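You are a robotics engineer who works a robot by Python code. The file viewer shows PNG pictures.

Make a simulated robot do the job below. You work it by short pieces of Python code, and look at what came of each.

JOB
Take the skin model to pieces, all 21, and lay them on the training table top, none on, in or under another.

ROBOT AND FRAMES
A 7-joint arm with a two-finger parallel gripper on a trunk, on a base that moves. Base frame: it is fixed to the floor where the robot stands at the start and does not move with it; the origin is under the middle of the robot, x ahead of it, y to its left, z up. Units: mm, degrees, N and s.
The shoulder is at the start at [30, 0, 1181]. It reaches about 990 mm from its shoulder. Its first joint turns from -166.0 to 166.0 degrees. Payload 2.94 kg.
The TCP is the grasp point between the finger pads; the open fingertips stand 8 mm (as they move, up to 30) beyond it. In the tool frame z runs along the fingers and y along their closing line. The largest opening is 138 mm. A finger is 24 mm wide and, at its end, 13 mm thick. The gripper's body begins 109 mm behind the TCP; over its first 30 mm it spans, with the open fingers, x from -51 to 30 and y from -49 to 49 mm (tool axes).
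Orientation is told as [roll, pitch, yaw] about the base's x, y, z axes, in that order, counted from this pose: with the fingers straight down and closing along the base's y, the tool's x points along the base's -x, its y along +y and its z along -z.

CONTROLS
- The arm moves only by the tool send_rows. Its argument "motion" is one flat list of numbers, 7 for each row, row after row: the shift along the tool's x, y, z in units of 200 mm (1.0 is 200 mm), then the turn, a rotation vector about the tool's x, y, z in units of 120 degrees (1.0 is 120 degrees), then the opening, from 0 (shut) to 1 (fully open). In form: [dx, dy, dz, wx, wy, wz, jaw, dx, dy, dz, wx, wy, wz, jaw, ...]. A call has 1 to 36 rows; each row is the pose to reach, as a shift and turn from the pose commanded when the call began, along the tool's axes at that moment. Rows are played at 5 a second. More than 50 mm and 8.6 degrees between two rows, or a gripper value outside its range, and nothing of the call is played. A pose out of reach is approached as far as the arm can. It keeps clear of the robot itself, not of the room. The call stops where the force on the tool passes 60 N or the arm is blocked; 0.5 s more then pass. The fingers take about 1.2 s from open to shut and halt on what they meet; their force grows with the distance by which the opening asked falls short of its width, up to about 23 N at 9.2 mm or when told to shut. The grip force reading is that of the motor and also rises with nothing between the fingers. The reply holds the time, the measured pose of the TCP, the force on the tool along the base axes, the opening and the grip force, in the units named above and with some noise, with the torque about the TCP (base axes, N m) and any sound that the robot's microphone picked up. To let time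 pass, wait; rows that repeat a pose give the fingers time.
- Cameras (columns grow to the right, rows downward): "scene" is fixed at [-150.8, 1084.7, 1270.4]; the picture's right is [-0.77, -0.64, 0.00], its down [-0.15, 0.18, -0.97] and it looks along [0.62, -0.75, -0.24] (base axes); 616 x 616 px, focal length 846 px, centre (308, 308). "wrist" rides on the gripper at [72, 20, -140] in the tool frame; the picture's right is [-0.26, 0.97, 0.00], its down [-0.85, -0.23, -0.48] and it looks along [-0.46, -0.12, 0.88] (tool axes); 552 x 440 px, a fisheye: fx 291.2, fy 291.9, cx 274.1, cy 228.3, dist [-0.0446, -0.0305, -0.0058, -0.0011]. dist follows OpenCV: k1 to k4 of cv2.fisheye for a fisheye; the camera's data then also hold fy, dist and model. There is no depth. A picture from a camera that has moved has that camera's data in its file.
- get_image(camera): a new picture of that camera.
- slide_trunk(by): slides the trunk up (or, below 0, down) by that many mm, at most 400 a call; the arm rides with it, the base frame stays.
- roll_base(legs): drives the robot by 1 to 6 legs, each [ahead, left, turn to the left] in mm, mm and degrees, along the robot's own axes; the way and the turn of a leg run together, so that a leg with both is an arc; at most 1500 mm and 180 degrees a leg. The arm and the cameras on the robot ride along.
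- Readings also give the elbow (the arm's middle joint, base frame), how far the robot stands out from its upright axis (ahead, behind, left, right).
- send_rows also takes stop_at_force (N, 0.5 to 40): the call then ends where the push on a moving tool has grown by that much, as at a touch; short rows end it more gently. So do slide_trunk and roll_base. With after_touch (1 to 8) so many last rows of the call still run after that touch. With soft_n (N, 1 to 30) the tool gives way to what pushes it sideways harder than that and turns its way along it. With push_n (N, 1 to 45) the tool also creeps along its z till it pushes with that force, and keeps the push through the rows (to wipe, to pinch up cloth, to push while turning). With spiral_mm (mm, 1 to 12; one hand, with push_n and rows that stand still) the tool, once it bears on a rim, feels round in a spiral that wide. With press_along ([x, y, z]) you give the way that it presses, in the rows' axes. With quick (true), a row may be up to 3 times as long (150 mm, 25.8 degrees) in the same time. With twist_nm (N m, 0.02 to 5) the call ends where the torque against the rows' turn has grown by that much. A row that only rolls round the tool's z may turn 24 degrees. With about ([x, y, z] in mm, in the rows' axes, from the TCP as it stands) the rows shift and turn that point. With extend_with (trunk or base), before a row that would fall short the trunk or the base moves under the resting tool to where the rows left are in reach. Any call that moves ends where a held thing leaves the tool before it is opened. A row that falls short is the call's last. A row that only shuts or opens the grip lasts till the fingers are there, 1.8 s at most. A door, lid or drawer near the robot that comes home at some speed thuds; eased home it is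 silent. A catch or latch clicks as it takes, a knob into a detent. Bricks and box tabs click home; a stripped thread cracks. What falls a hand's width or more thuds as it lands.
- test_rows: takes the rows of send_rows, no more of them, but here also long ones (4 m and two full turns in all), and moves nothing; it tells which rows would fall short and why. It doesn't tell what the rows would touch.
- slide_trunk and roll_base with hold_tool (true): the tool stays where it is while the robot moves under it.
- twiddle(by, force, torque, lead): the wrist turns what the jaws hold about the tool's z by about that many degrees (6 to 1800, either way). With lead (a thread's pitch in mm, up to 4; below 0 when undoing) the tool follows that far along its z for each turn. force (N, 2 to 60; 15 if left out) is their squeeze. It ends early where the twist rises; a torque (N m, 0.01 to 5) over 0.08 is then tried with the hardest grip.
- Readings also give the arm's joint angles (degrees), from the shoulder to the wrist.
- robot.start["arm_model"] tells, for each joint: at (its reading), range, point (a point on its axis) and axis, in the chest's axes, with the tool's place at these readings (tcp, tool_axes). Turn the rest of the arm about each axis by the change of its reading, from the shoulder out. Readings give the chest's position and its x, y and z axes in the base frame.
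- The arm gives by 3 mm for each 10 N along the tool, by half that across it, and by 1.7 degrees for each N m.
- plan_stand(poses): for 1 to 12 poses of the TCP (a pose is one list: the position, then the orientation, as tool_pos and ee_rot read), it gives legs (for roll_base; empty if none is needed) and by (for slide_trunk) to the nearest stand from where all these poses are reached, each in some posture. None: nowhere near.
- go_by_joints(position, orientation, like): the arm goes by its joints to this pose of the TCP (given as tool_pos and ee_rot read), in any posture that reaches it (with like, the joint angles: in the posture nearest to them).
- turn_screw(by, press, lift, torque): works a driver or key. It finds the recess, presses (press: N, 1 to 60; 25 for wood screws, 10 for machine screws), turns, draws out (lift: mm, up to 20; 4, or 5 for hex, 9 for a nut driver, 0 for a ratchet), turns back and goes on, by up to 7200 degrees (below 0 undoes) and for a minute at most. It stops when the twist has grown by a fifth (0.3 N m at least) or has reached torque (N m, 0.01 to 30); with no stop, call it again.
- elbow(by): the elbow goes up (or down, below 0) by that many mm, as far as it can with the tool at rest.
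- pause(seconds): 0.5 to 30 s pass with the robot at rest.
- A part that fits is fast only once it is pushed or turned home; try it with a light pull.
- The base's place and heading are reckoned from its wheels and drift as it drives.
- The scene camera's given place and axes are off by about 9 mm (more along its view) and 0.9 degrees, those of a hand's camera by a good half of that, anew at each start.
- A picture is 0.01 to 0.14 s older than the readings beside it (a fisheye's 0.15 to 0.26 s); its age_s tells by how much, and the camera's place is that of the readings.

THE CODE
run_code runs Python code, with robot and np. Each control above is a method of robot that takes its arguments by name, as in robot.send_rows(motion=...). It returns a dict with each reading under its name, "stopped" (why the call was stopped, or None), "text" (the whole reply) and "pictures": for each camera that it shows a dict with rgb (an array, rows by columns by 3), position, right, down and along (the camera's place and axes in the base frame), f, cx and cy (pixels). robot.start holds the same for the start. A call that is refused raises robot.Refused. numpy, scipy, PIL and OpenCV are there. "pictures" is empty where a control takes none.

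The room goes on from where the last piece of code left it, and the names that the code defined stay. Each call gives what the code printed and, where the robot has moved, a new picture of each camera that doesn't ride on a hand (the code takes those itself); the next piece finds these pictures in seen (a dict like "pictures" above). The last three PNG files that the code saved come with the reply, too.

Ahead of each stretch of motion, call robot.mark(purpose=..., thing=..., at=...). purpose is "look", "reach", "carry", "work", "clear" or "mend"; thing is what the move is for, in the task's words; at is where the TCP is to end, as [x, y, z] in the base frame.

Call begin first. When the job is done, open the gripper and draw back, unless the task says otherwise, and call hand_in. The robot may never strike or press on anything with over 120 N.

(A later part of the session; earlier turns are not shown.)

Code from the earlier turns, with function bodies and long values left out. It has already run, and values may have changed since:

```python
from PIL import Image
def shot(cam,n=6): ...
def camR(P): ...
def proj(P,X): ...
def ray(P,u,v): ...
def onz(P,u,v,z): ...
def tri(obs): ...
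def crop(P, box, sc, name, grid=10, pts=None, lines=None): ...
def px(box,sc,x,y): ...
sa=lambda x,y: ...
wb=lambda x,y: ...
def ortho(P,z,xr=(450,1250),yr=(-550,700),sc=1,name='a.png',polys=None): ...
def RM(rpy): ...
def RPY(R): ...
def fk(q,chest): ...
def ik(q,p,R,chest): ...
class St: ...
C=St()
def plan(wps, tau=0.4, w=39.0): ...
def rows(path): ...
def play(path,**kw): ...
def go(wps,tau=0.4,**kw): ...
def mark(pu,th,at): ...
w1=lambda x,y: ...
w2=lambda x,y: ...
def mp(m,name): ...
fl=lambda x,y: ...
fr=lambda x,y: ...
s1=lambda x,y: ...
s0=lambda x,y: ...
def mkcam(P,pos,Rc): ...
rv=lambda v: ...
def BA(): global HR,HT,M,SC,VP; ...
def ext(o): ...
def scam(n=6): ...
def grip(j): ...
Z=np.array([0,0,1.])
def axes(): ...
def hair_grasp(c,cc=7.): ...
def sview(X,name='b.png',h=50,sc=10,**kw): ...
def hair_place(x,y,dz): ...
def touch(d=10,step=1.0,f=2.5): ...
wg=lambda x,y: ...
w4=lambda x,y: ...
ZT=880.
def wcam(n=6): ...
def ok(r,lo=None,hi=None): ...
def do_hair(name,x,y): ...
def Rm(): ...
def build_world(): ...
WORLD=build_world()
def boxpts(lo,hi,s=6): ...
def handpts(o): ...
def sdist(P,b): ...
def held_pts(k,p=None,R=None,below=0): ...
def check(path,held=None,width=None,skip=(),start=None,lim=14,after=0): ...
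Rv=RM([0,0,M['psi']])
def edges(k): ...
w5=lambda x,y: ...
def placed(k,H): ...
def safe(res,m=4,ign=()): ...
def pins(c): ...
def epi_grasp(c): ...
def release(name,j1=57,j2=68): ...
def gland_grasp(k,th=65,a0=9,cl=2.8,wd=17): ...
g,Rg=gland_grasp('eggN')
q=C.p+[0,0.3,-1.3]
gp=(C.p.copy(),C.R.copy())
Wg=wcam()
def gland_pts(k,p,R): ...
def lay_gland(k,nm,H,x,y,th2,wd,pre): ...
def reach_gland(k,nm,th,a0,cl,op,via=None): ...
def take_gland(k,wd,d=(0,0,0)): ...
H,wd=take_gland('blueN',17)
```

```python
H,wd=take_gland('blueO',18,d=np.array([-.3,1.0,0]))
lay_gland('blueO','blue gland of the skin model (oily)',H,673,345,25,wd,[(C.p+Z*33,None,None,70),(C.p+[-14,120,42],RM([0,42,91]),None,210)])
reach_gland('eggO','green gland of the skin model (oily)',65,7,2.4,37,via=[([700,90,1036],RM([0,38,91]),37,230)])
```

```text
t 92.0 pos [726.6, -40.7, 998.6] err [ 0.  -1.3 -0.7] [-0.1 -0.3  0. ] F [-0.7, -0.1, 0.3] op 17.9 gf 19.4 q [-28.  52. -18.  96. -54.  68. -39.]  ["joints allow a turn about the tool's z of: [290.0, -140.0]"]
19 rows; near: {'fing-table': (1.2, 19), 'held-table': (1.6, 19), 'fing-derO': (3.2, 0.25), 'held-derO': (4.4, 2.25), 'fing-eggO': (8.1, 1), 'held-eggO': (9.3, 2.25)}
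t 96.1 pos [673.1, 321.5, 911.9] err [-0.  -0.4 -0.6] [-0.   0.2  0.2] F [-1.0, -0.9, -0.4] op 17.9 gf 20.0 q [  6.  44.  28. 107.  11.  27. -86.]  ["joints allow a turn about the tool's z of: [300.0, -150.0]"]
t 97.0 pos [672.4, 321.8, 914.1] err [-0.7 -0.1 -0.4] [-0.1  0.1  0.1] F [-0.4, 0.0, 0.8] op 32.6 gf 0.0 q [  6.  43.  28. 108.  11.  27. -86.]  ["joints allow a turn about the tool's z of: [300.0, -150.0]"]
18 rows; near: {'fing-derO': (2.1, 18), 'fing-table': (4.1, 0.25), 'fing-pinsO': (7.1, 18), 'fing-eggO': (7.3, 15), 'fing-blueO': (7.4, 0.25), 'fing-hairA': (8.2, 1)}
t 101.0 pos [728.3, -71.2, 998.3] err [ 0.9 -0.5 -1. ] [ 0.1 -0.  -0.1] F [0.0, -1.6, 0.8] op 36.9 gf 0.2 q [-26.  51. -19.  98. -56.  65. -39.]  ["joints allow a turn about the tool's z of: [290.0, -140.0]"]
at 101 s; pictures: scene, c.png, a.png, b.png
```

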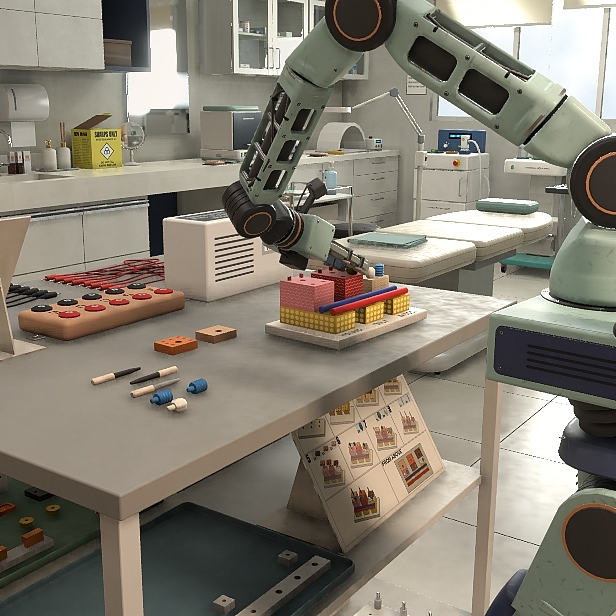

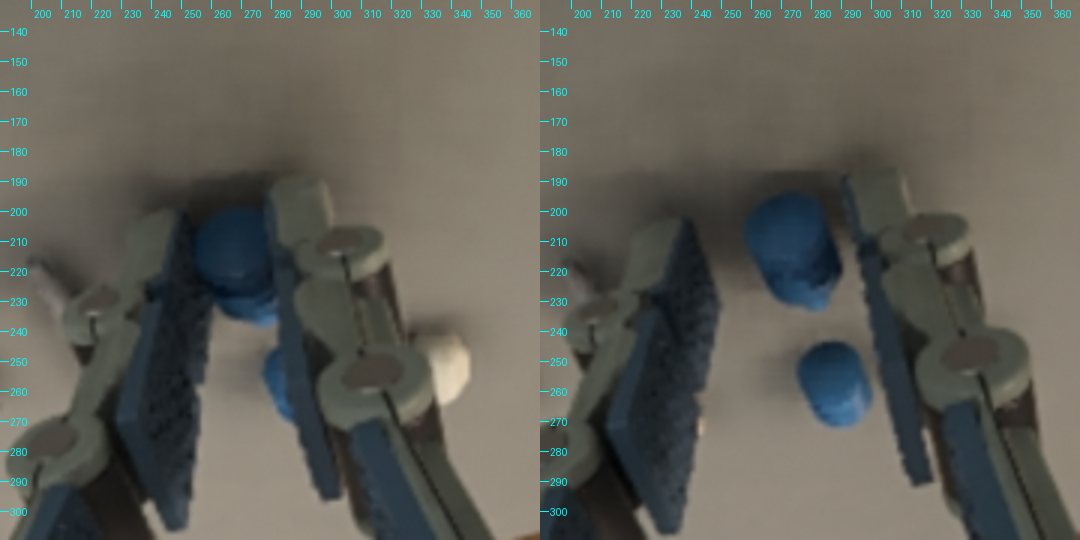

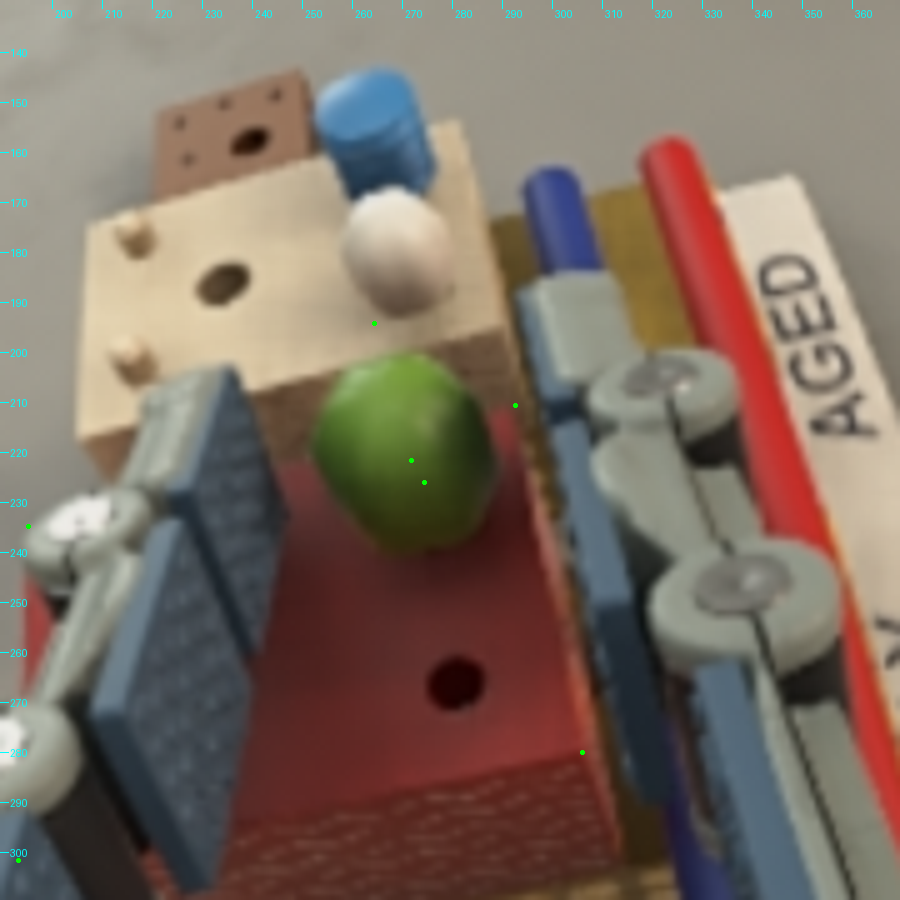

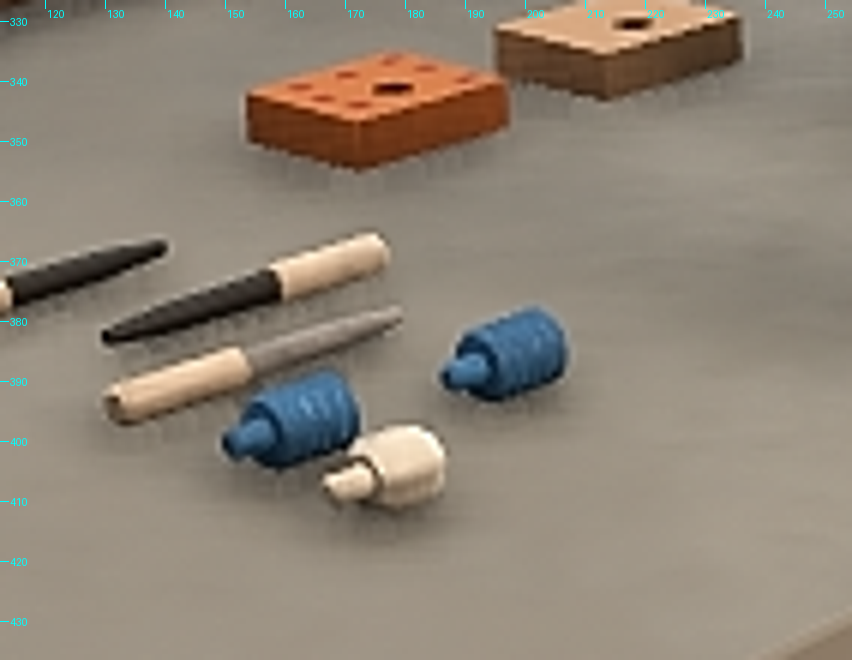

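```python
H,wd=take_gland('eggO',22.5,d=np.array([.7,-.5,0]))
lay_gland('eggO','green gland of the skin model (oily)',H,625,345,18,wd,[(C.p+Z*33,None,None,70),(C.p+[-22,140,42],RM([0,42,91]),None,210)])
for k,a0 in(('eggA',8),('blueA',3)):
  for th in (56,58,60,62,64):
    g,Rg=gland_grasp(k,th,a0,2.2);print(k,th,end=' ');check([(g,Rg,33)],start=(g,Rg,18),skip=('eggA','blueA'))
```

```text
t 102.0 pos [728.7, -71.5, 998.3] err [ 0.6 -0.3 -1. ] [ 0.1 -0.1 -0. ] F [0.4, 0.0, -1.3] op 22.9 gf 20.0 q [-26.  51. -19.  98. -56.  65. -39.]  ["joints allow a turn about the tool's z of: [290.0, -140.0]"]
18 rows; near: {'fing-table': (1.2, 18), 'held-table': (1.7, 18), 'fing-derO': (3.1, 0.25), 'held-derO': (4.8, 2.25), 'fing-pinsO': (13.4, 0.25)}
t 106.0 pos [626.7, 331.3, 912.2] err [ 0.8 -0.1 -0.6] [-0.2  0.1  0. ] F [0.5, 1.0, 0.7] op 22.9 gf 19.6 q [ -4.  38.  24. 114.   6.  24. -74.]  ["joints allow a turn about the tool's z of: [290.0, -160.0]"]
t 107.6 pos [625.7, 331.1, 914.6] err [-0.2 -0.3 -0.2] [-0.2  0.1  0. ] F [-0.7, 0.8, 0.4] op 37.5 gf 0.1 q [ -4.  37.  24. 114.   6.  25. -74.]  ["joints allow a turn about the tool's z of: [290.0, -160.0]"]
eggA 56 1 rows; near: {'fing-derA': (1.8, 1), 'fing-derO': (9.0, 0.75), 'fing-pinsO': (11.0, 1)}
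eggA 58 1 rows; near: {'fing-derA': (1.8, 1), 'fing-derO': (7.7, 0.5), 'fing-pinsO': (9.9, 1)}
eggA 60 1 rows; near: {'fing-derA': (1.8, 1), 'fing-derO': (6.4, 0.25), 'fing-pinsO': (9.1, 1)}
eggA 62 1 rows; near: {'fing-derA': (1.8, 1), 'fing-derO': (5.3, 0.25), 'fing-pinsO': (8.5, 1)}
eggA 64 1 rows; near: {'fing-derA': (1.9, 1), 'fing-derO': (4.5, 0.25), 'fing-pinsO': (8.4, 1), 'body-derN': (12.5, 1)}
blueA 56 1 rows; near: {'fing-derA': (1.8, 1), 'fing-pinsA': (11.0, 1)}
blueA 58 1 rows; near: {'fing-derA': (1.8, 1), 'fing-pinsA': (10.5, 1)}
blueA 60 1 rows; near: {'fing-derA': (1.8, 1), 'fing-pinsA': (9.9, 1)}
blueA 62 1 rows; near: {'fing-derA': (1.8, 1), 'fing-pinsA': (9.4, 1)}
blueA 64 1 rows; near: {'fing-derA': (1.9, 1), 'fing-pinsA': (9.0, 1), 'body-derN': (12.5, 1), 'fing-pinsO': (12.7, 1), 'fing-derO': (13.5, 0.25)}
at 108 s; pictures: scene, t1.png, t2.png, c.png
```

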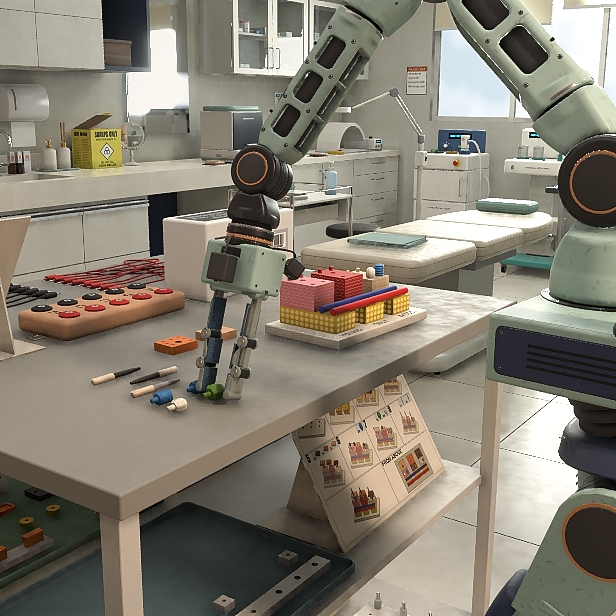

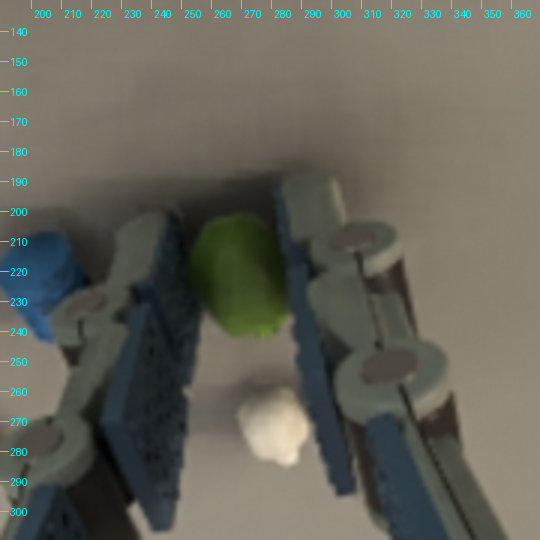

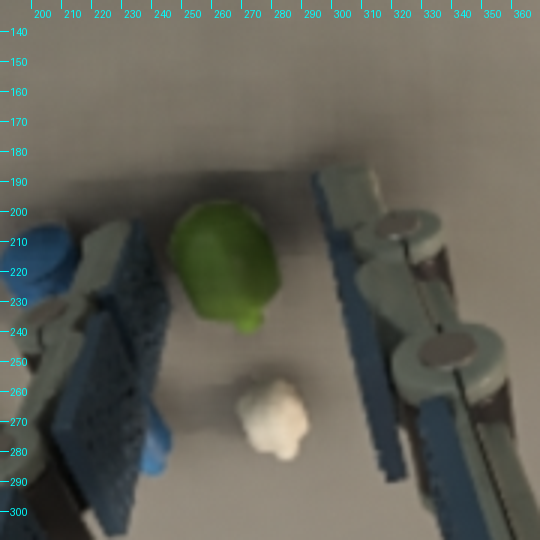

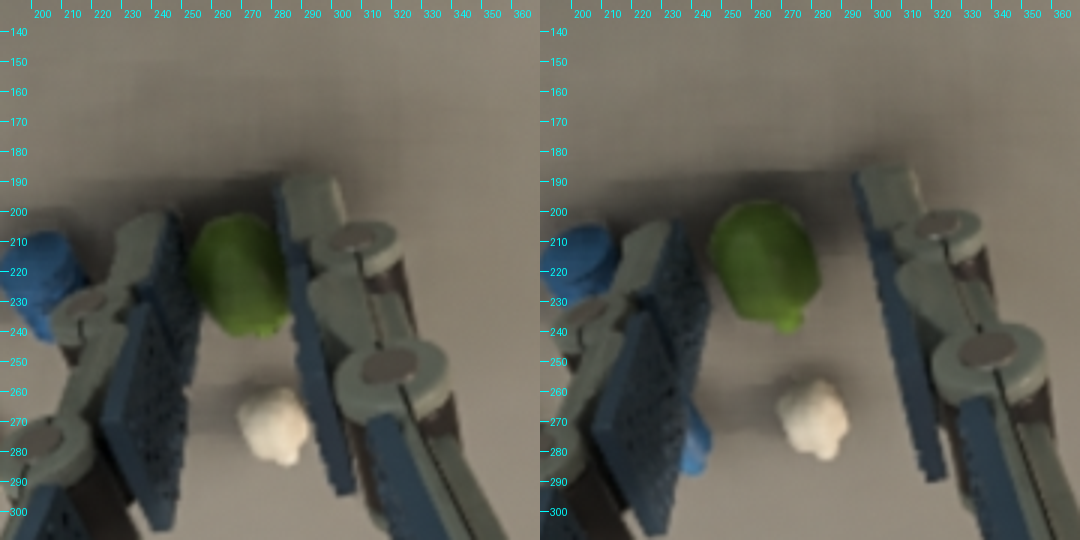

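```python
reach_gland('eggA','white gland of the skin model (aged)',61,8,2.2,33,via=[([690,80,1040],RM([0,36,91]),33,230)])
```

```text
18 rows; near: {'fing-derA': (1.8, 18), 'fing-table': (4.3, 0.25), 'fing-eggO': (5.5, 1.75), 'fing-derO': (6.0, 18), 'fing-blueO': (6.6, 0.25), 'fing-eggA': (7.4, 16), 'fing-pinsO': (8.7, 18), 'fing-blueA': (9.9, 18)}
t 111.5 pos [729.3, -128.7, 984.6] err [ 0.7 -0.3  0.4] [ 0.  -0.   0.3] F [-0.6, -0.3, -0.7] op 32.9 gf 0.1 q [-20.  50. -21. 100. -58.  56. -41.]  ["joints allow a turn about the tool's z of: [300.0, -140.0]"]
at 112 s; pictures: scene, a.png, b.png
```

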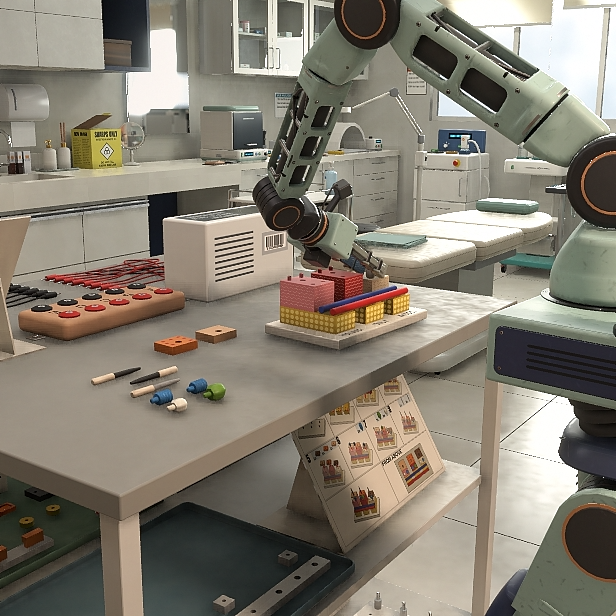

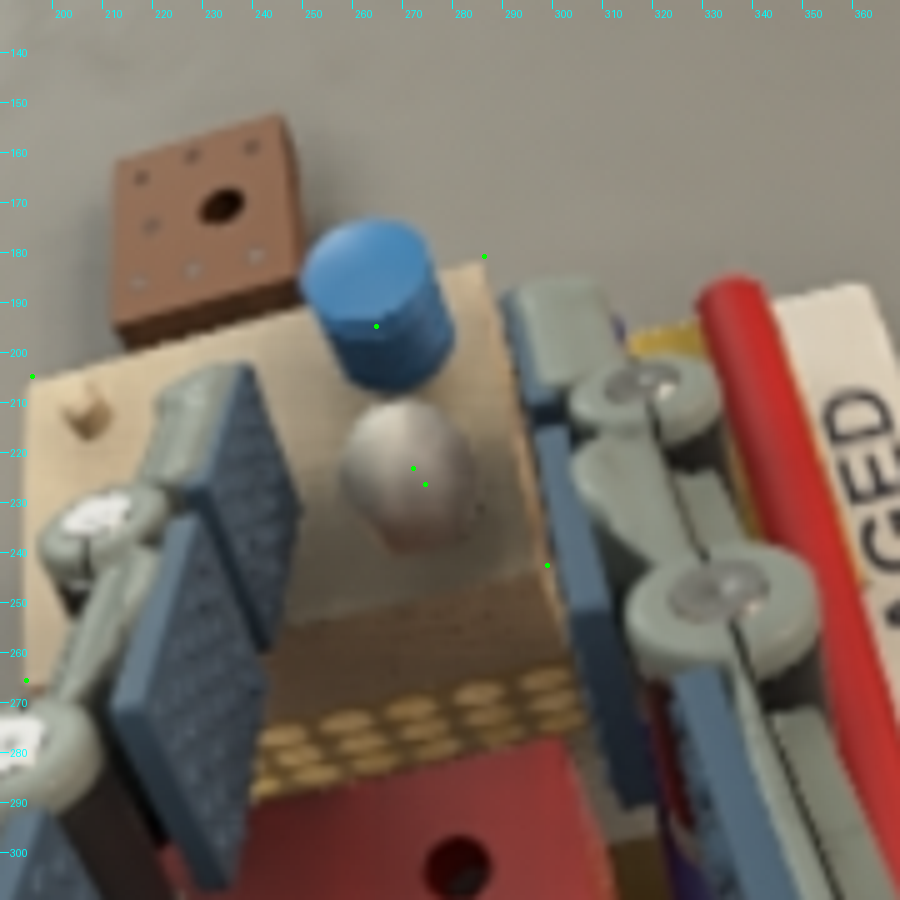

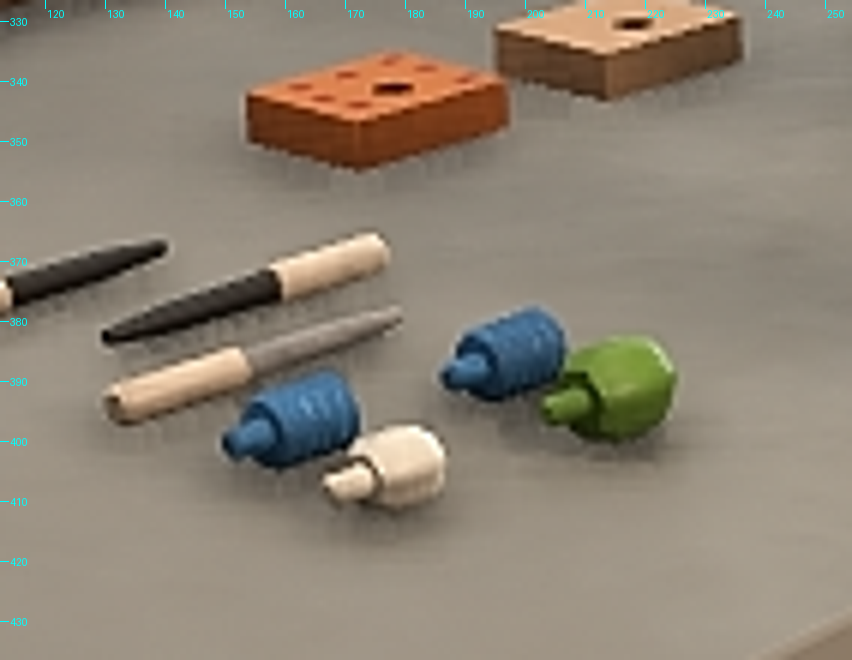

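```python
H,wd=take_gland('eggA',17.5,d=np.array([.4,0,-.5]))
lay_gland('eggA','white gland of the skin model (aged)',H,627,290,15,wd,[(C.p+Z*36,None,None,75),(C.p+[-5,35,52],RM([0,56,91]),None,170),(C.p+[-42,200,60],RM([0,32,91]),None,220)])
reach_gland('blueA','blue gland of the skin model (aged)',63,3.7,2.2,33,via=[([690,60,1040],RM([0,34,91]),33,230)])
```

```text
t 112.5 pos [729.4, -128.6, 983.9] err [ 0.4 -0.2  0.2] [0.1 0.1 0.2] F [-0.2, 0.6, -0.6] op 18.1 gf 19.4 q [-20.  50. -21. 100. -58.  56. -41.]  ["joints allow a turn about the tool's z of: [300.0, -140.0]"]
18 rows; near: {'fing-table': (1.2, 18), 'held-table': (2.5, 18), 'fing-derA': (2.6, 0.25), 'fing-derO': (6.1, 0.25), 'fing-blueA': (6.7, 0.25), 'held-derA': (9.9, 2.5)}
t 116.4 pos [626.8, 276.8, 911.8] err [-0.8  1.  -0.5] [-0.1  0.3  0.1] F [-0.1, 0.4, 0.0] op 18.1 gf 20.0 q [ -1.  36.  20. 117.   6.  26. -78.]  ["joints allow a turn about the tool's z of: [300.0, -150.0]"]
t 117.7 pos [626.8, 275.9, 913.2] err [-0.8  0.1 -1.1] [-0.1  0.2  0.1] F [-0.1, -1.2, -0.8] op 32.7 gf 0.0 q [ -1.  35.  20. 117.   6.  26. -78.]  ["joints allow a turn about the tool's z of: [300.0, -150.0]"]
17 rows; near: {'fing-derA': (1.9, 17), 'fing-table': (4.1, 0.25), 'fing-eggA': (6.7, 1.5), 'fing-blueA': (7.9, 15), 'fing-pinsA': (9.2, 17), 'fing-pinsO': (13.8, 17)}
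t 121.6 pos [729.2, -150.9, 982.7] err [ 0.2  0.7 -0.8] [-0.1 -0.2  0. ] F [-0.8, -0.1, 0.0] op 32.7 gf 0.2 q [-20.  52. -23. 100. -60.  55. -40.]  ["joints allow a turn about the tool's z of: [300.0, -140.0]"]
at 122 s; pictures: scene, c.png, a.png, b.png
```

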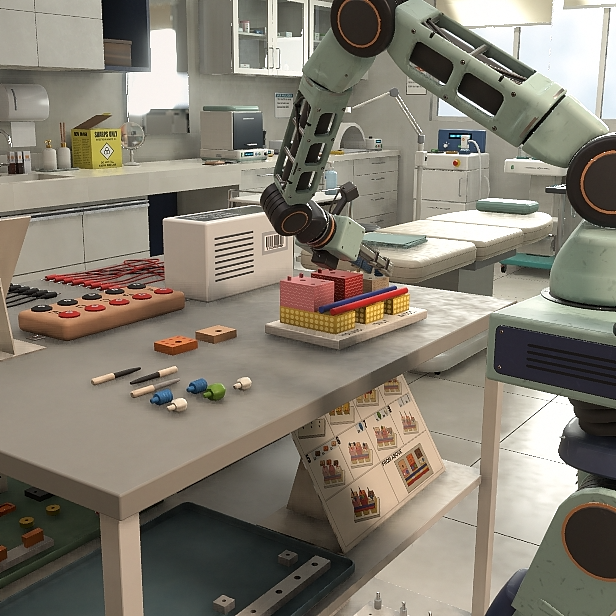

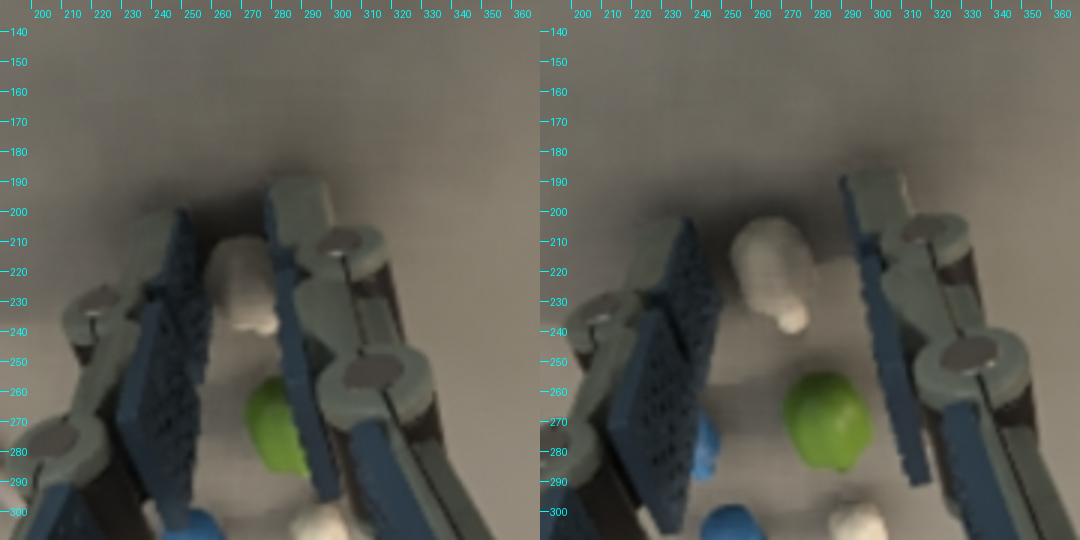

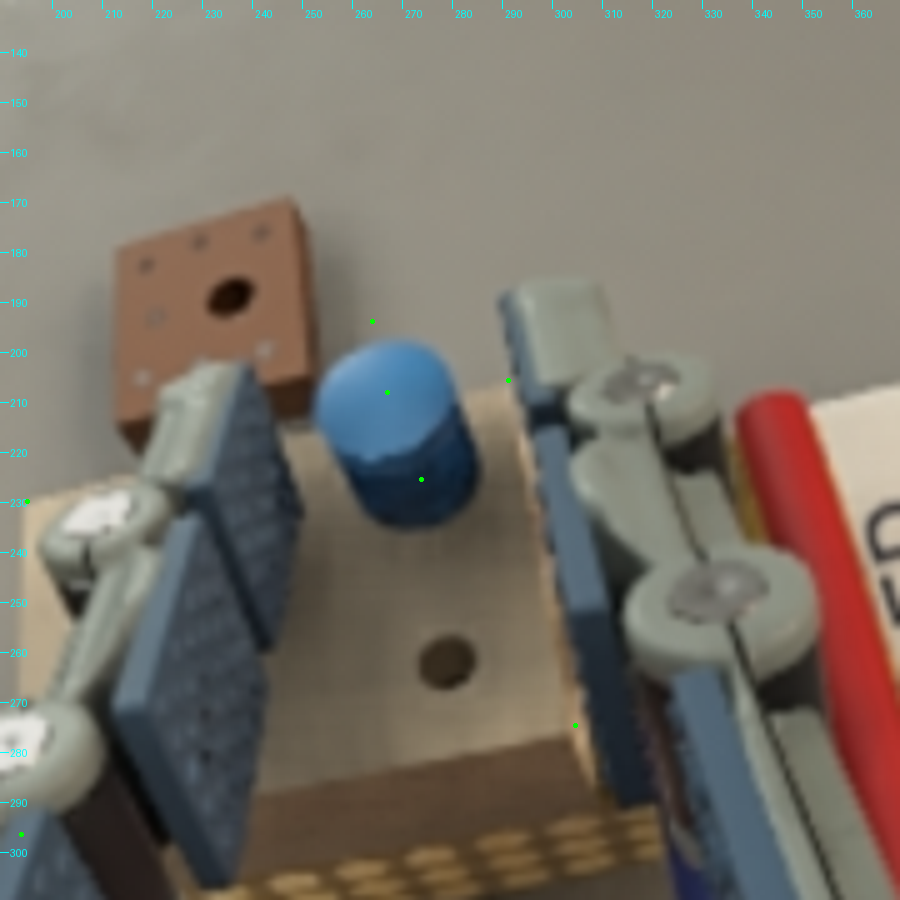

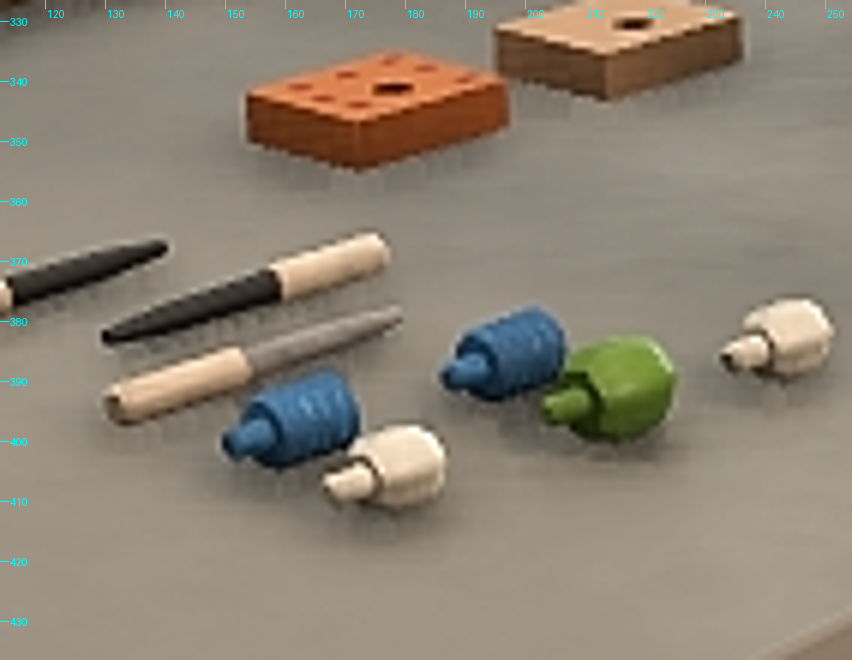

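```python
H,wd=take_gland('blueA',18,d=np.array([.4,0.5,0]))
lay_gland('blueA','blue gland of the skin model (aged)',H,673,290,25,wd,[(C.p+Z*36,None,None,75),(C.p+[-5,45,54],RM([0,56,91]),None,180),(C.p+[-30,225,62],RM([0,28,91]),None,220)])
def der_grasp(c): return mp(M,'der%s_cct'%c)+Z*(-20+ext(54))+[0,1.3,0]
g=der_grasp('N')
path=plan([(C.p+Z*40,None,34,120),(g+[-4,25,60],RM([0,0,6]),69,230),(g+Z*38,Rv,69,150),(g,Rv,69,80)])
safe(check(path))
mark('reach','dermis block of the skin model (young)',g)
ok(play(path))
Wg=wcam();crop(Wg,(110,50,410,290),4,'a.png',pts=edges('derN')+edges('derO')+edges('fatN'))
Sx=sview([690,340,890],h=65,sc=6)
```

```text
t 122.8 pos [728.9, -150.3, 983.0] err [-0.5  0.8 -0.5] [-0.1 -0.2  0. ] F [-0.3, 0.7, 0.0] op 18.0 gf 19.8 q [-20.  52. -23. 100. -60.  55. -40.]  ["joints allow a turn about the tool's z of: [300.0, -140.0]"]
19 rows; near: {'held-table': (0.6, 19), 'fing-table': (1.2, 19), 'fing-derA': (3.1, 0.25), 'held-derA': (6.6, 2.25)}
t 126.9 pos [673.7, 268.2, 914.1] err [-0.1  1.   1.6] [ 0.   0.  -0.1] F [0.7, -0.7, -0.2] op 18.0 gf 20.0 q [ 10.  42.  26. 110.  17.  28. -96.]  ["joints allow a turn about the tool's z of: [310.0, -140.0]"]
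t 127.9 pos [672.9, 266.8, 912.7] err [-0.9 -0.4 -1.8] [ 0.  -0.1 -0.1] F [-0.1, 0.0, -0.1] op 33.2 gf 0.1 q [ 10.  42.  26. 110.  17.  28. -96.]  ["joints allow a turn about the tool's z of: [310.0, -140.0]"]
19 rows; near: {'fing-table': (4.1, 0.25), 'fing-derN': (5.8, 16.75), 'fing-blueA': (7.3, 0.5), 'fing-eggA': (7.8, 1), 'fing-derO': (10.6, 17), 'fing-pinsO': (12.0, 19)}
t 132.2 pos [750.3, 8.7, 982.5] err [ 1.  -1.  -0.5] [-0.2 -0.1 -0.2] F [-0.1, 0.1, 0.4] op 69.2 gf 0.1 q [ -3.  37. -13.  93.  10.  51. -15.]  ["joints allow a turn about the tool's z of: [220.0, -210.0]"]
at 132 s; pictures: scene, c.png, a.png, b.png
```

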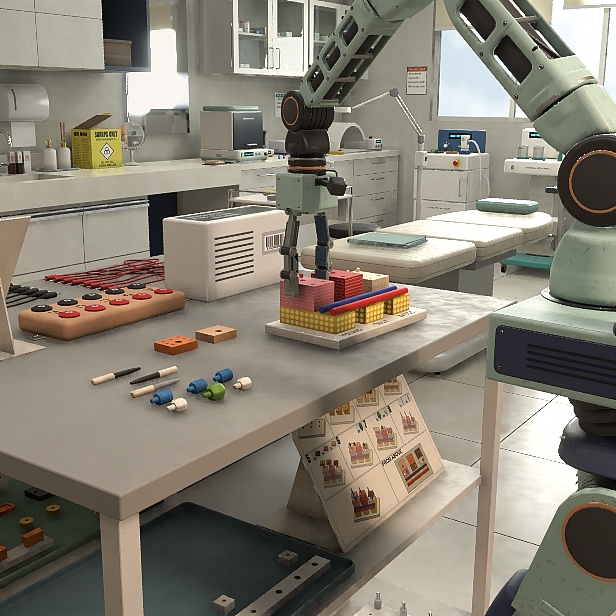

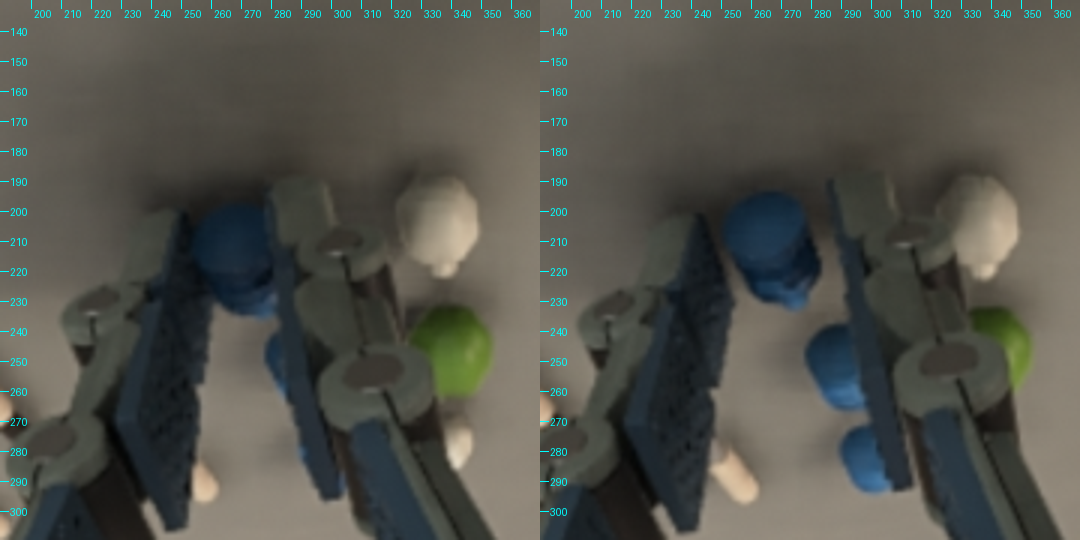

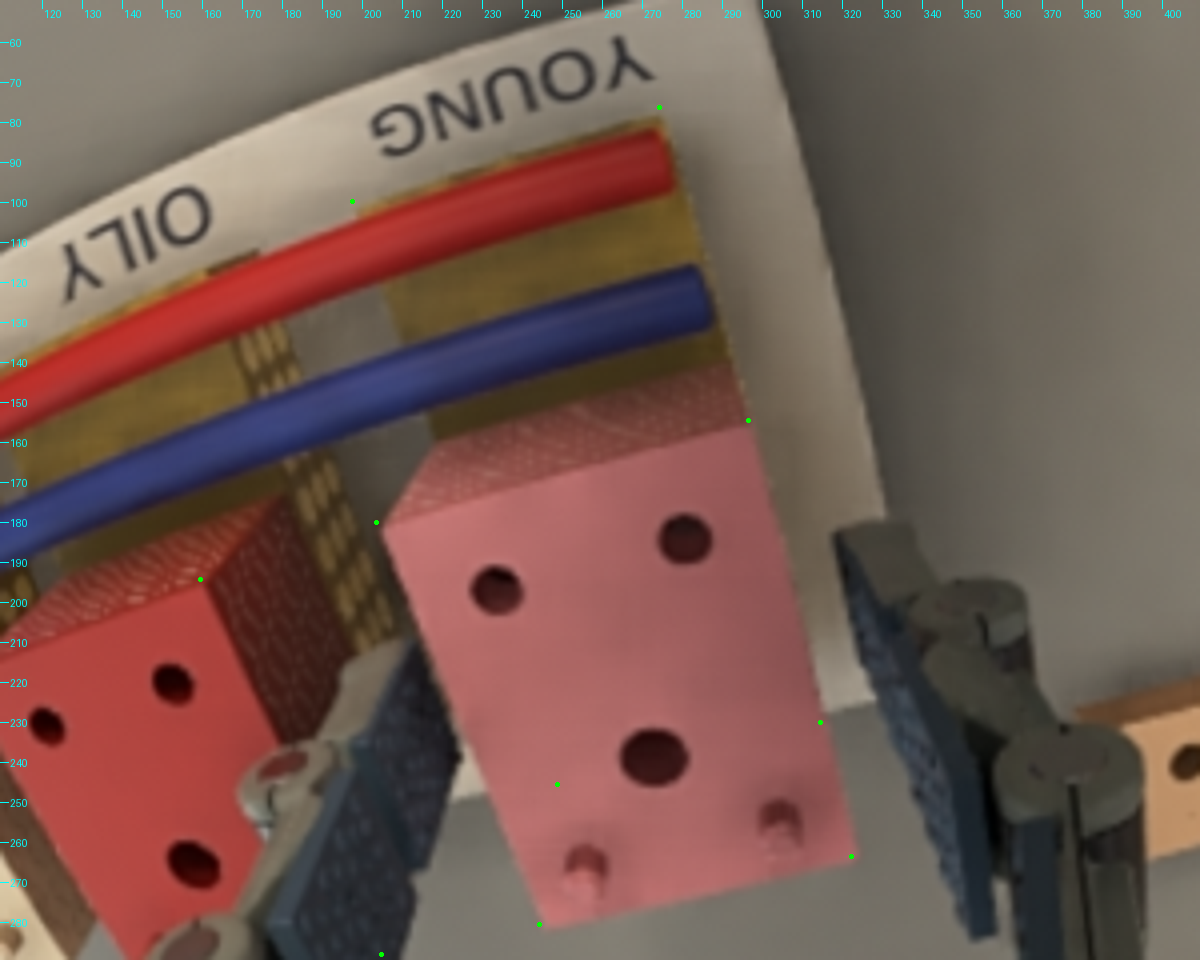

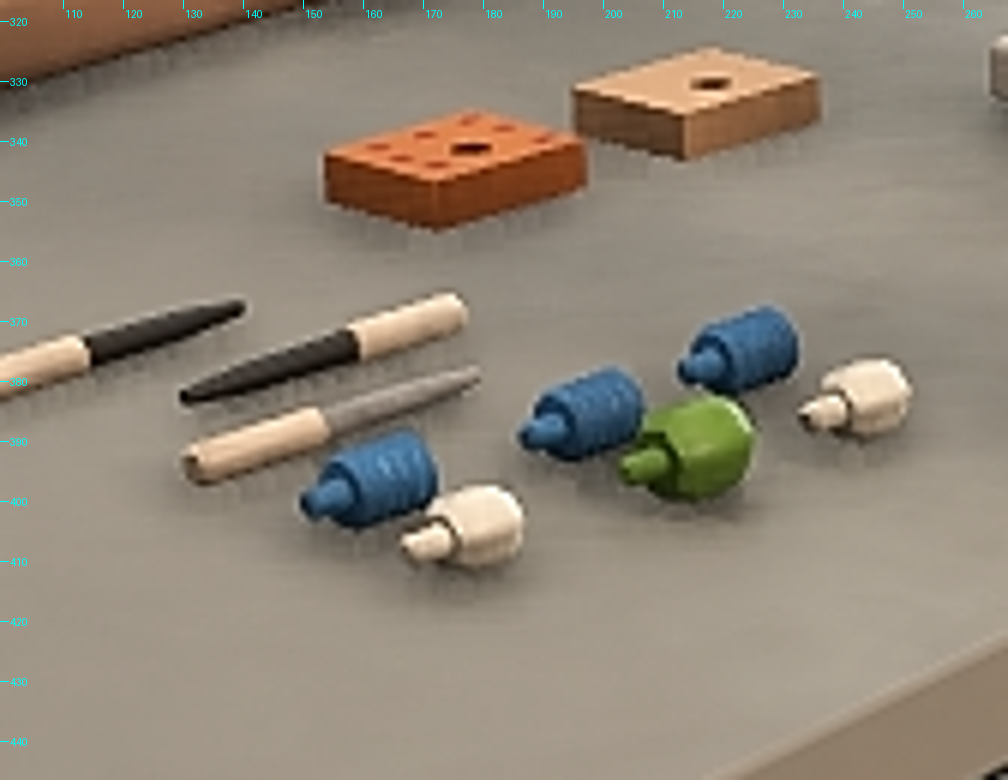

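```python
W9=Wg
ok(play([(C.p+[0,.5,0],C.R,45)]),49,56)
del WORLD['derN'],WORLD['pinsN'];H=held_pts('derN');z0=C.p[2]
mark('work','dermis block of the skin model (young)',C.p+Z*28)
ok(go([(C.p+Z*28,None,None,55)]),49,56)
Sx=sview(mp(M,'fatO_cct')+Z*10,h=60,sc=8)
```

```text
t 132.9 pos [750.3, 8.6, 982.3] err [ 1.  -1.6 -0.7] [-0.2 -0.1 -0.2] F [0.0, 0.2, -1.1] op 54.1 gf 19.4 q [ -3.  37. -13.  93.  10.  51. -15.]  ["joints allow a turn about the tool's z of: [220.0, -210.0]"]
t 134.2 pos [749.2, 11.6, 1010.3] err [-0.1  1.4 -0.7] [-0.2 -0.1 -0.2] F [0.4, -0.1, -1.0] op 54.1 gf 18.9 q [ -3.  34. -14.  92.   9.  54. -14.]  ["joints allow a turn about the tool's z of: [220.0, -210.0]"]
at 134 s; pictures: scene, b.png
```

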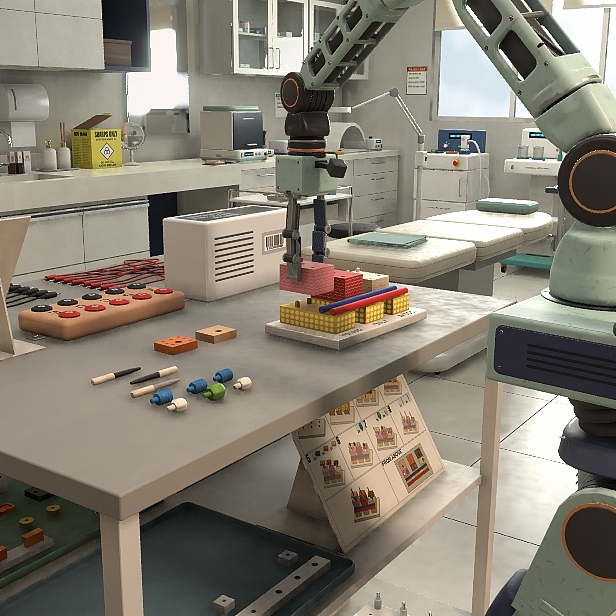

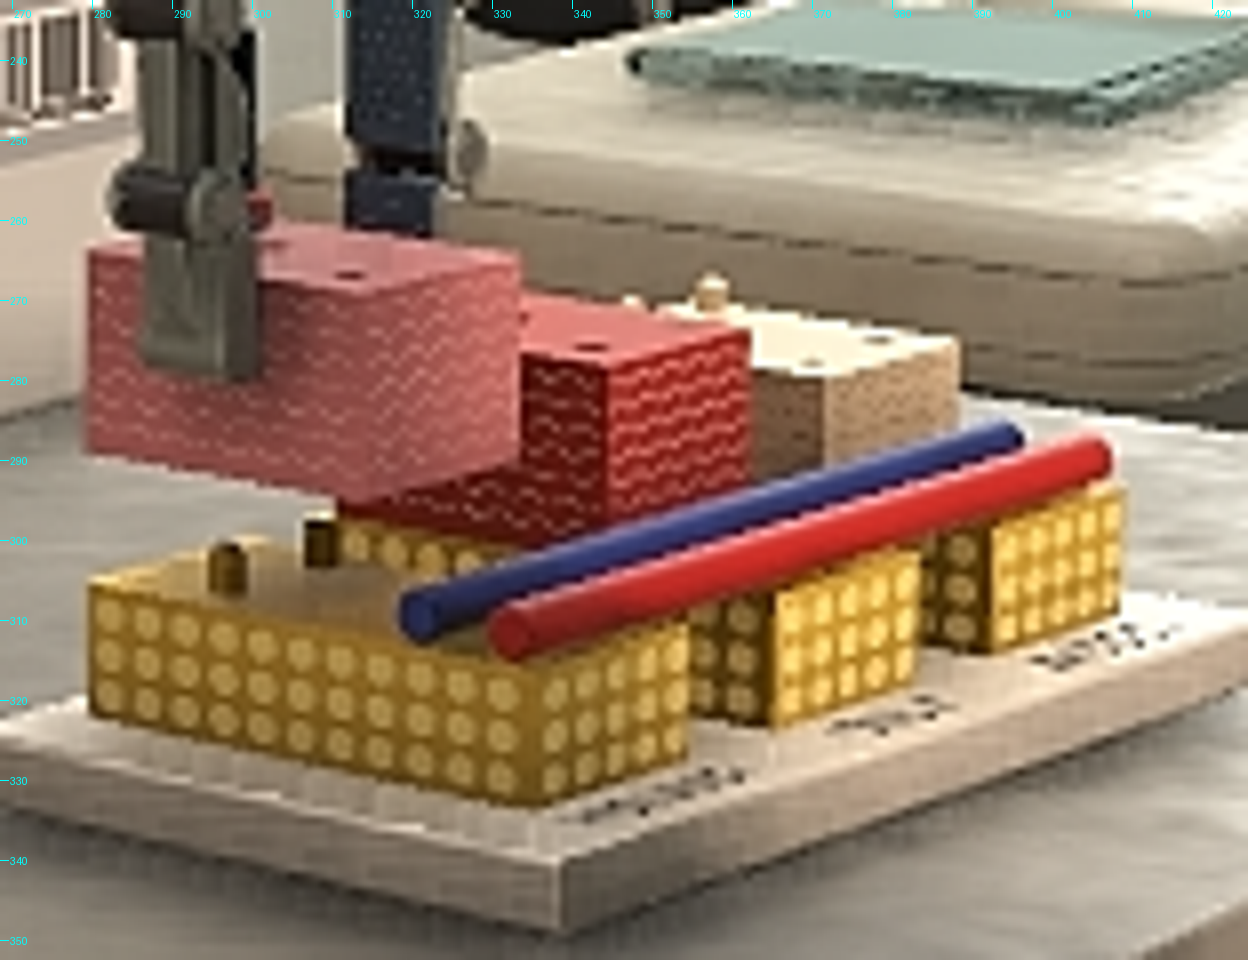

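```python
def fpins(c): WORLD['pins'+c]=(mp(M,'fat%s_bct'%c)+Rm()@[-26,0,5],Rm(),np.array([6,20,5]))
fpins('N')
p=np.array([618,211,z0-49.2]);nm='dermis block of the skin model (young)'
cp=plan([(C.p+[-60,105,0],None,None,190),(p+[6,-8,32],None,None,190),(p+Z*7,None,None,100),(p,None,None,28)])
safe(check(cp,H,54));mark('carry',nm,p);ok(play(cp),49,56);placed('derN',H)
release(nm)
g=der_grasp('O')+[0,.3,0]
path=plan([(C.p+Z*48,None,69,140),([680,90,1030],None,69,230),(g+[-8,20,56],None,69,230),(g+Z*36,Rv,69,140),(g,Rv,69,80)])
safe(check(path))
mark('reach','dermis block of the skin model (oily)',g)
ok(play(path))
Wg=wcam();crop(Wg,(80,40,440,290),4,'a.png',pts=edges('derA')+edges('derO')+edges('fatN'))
```

```text
11 rows; near: {'held-table': (0.4, 11)}
t 136.7 pos [618.8, 210.5, 932.7] err [ 0.8 -0.5 -1.1] [-0.2 -0.1 -0.3] F [-0.5, -0.1, -1.6] op 54.1 gf 19.2 q [-27.  29.  -9. 118.   8.  33.  12.]  ["joints allow a turn about the tool's z of: [210.0, -240.0]"]
t 137.4 pos [619.5, 211.1, 934.7] err [ 1.5  0.1 -0.1] [-0.2 -0.1 -0.3] F [0.6, 0.0, -0.4] op 68.2 gf 0.1 q [-27.  29.  -9. 118.   8.  33.  12.]  ["joints allow a turn about the tool's z of: [210.0, -240.0]"]
14 rows; near: {'fing-derN': (4.2, 0.25), 'fing-derO': (5.4, 11.75), 'fing-derA': (10.9, 13.25)}
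t 140.5 pos [750.8, -73.5, 982.4] err [-0.2  0.3 -0.6] [-0.1 -0.  -0.2] F [0.3, -0.1, -0.8] op 68.2 gf 0.0 q [  5.  39. -15.  89.  12.  53. -24.]  ["joints allow a turn about the tool's z of: [230.0, -190.0]"]
at 141 s; pictures: scene, a.png
```

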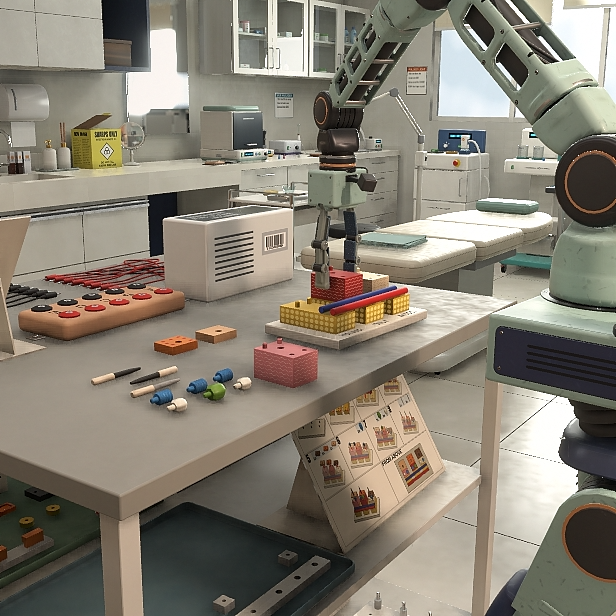

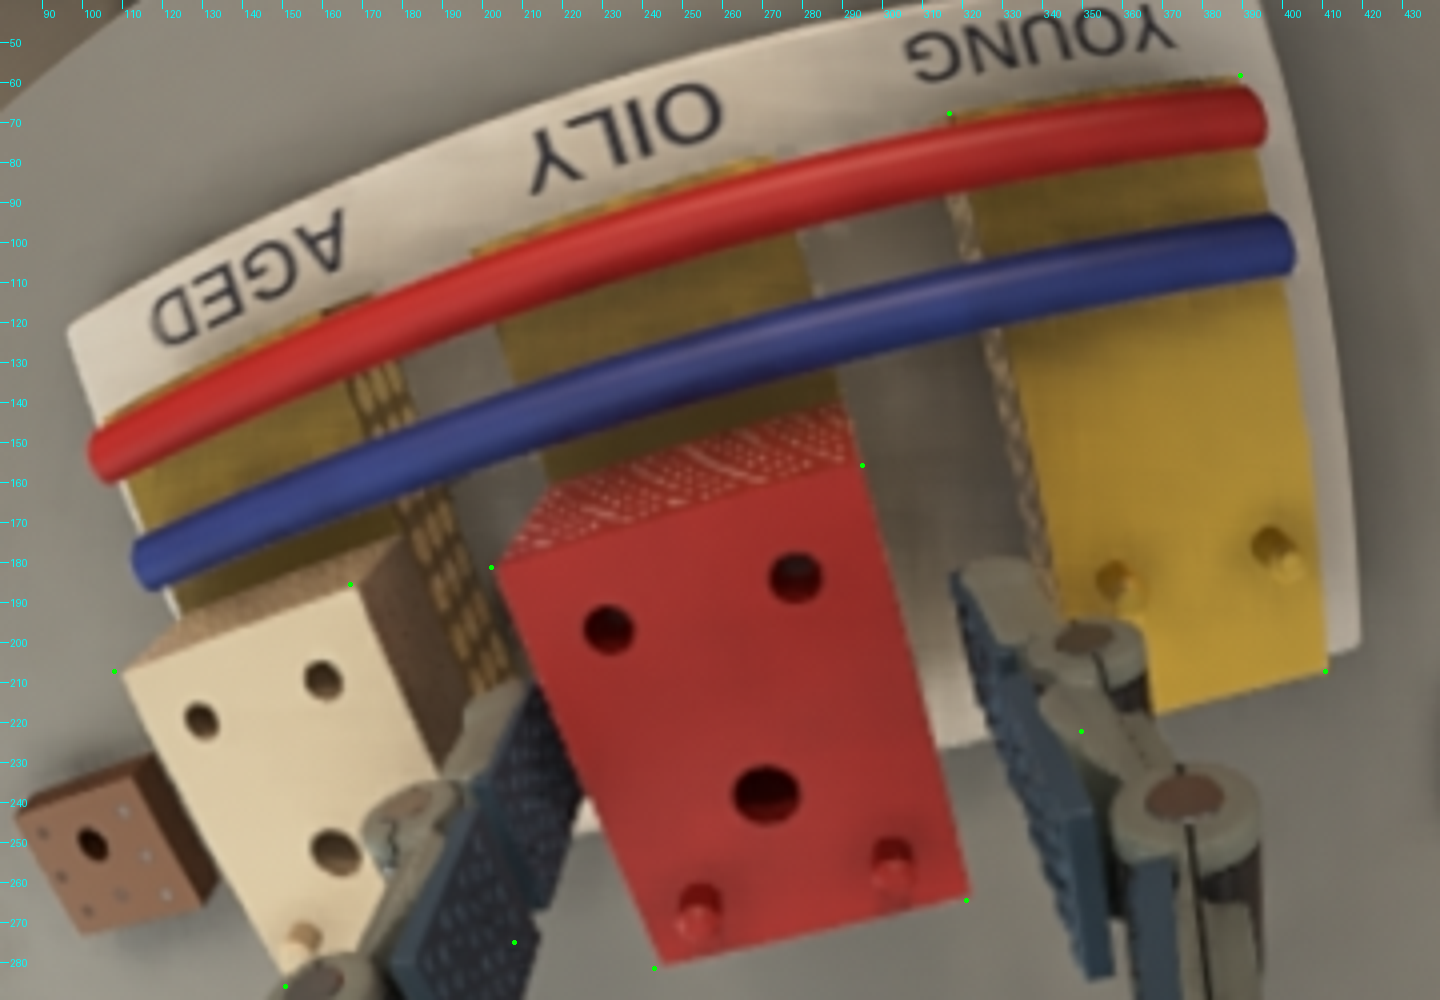

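```python
W10=Wg
ok(grip(45),49,56)
del WORLD['derO'];fpins('O');H=held_pts('derO')
p=np.array([618,121,C.p[2]-49.5]);nm='dermis block of the skin model (oily)'
cp=plan([(C.p+Z*32,None,None,70),(p+[18,-26,80],None,None,200),(p+Z*40,None,None,160),(p+Z*7,None,None,100),(p,None,None,28)])
safe(check(cp,H,54));mark('carry',nm,p);ok(play(cp),49,56);placed('derO',H)
release(nm)
g=der_grasp('A')+[0,.3,0]
path=plan([(C.p+Z*48,None,69,140),([670,20,1012],None,69,230),(g+[-8,20,54],None,69,230),(g+Z*36,Rv,69,140),(g,Rv,69,80)])
safe(check(path),3.5)
mark('reach','dermis block of the skin model (aged)',g)
ok(play(path))
Wg=wcam();crop(Wg,(140,20,500,290),4,'a.png',pts=edges('derA')+edges('fatO')+edges('fatN'))
```

```text
t 141.3 pos [750.6, -74.2, 982.1] err [-0.4 -0.4 -0.9] [-0.2 -0.1 -0.3] F [-0.8, -3.0, 0.7] op 53.7 gf 18.9 q [  5.  39. -15.  89.  12.  53. -24.]  ['mean force: [0.19, -1.26, 0.42]', "joints allow a turn about the tool's z of: [230.0, -190.0]"]
14 rows; near: {'held-table': (0.1, 14), 'held-pinsO': (6.9, 2.25), 'held-vein': (9.1, 2.25)}
t 144.5 pos [617.2, 120.4, 933.5] err [-0.8 -0.6 -0. ] [-0.1 -0.  -0.3] F [0.8, 0.3, -1.3] op 53.7 gf 19.2 q [-16.  27. -11. 122.   9.  32.  -1.]  ["joints allow a turn about the tool's z of: [220.0, -230.0]"]
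t 145.2 pos [617.9, 119.8, 933.5] err [-0.1 -1.2 -1. ] [-0.1 -0.1 -0.3] F [0.1, 0.0, 0.5] op 68.2 gf 0.0 q [-16.  27. -11. 122.   9.  32.  -1.]  ["joints allow a turn about the tool's z of: [220.0, -230.0]"]
14 rows; near: {'fing-derO': (4.4, 0.25), 'fing-derA': (5.4, 11.75), 'fing-fatA': (10.9, 14), 'fing-fatO': (12.0, 14), 'fing-derN': (13.2, 1)}
t 148.5 pos [753.2, -158.1, 965.5] err [ 0.6 -0.5 -1.2] [-0.1 -0.  -0.3] F [-0.7, -0.3, -0.4] op 68.2 gf 0.1 q [ 14.  45. -15.  82.  12.  55. -32.]  ["joints allow a turn about the tool's z of: [230.0, -180.0]"]
at 148 s; pictures: scene, a.png
```

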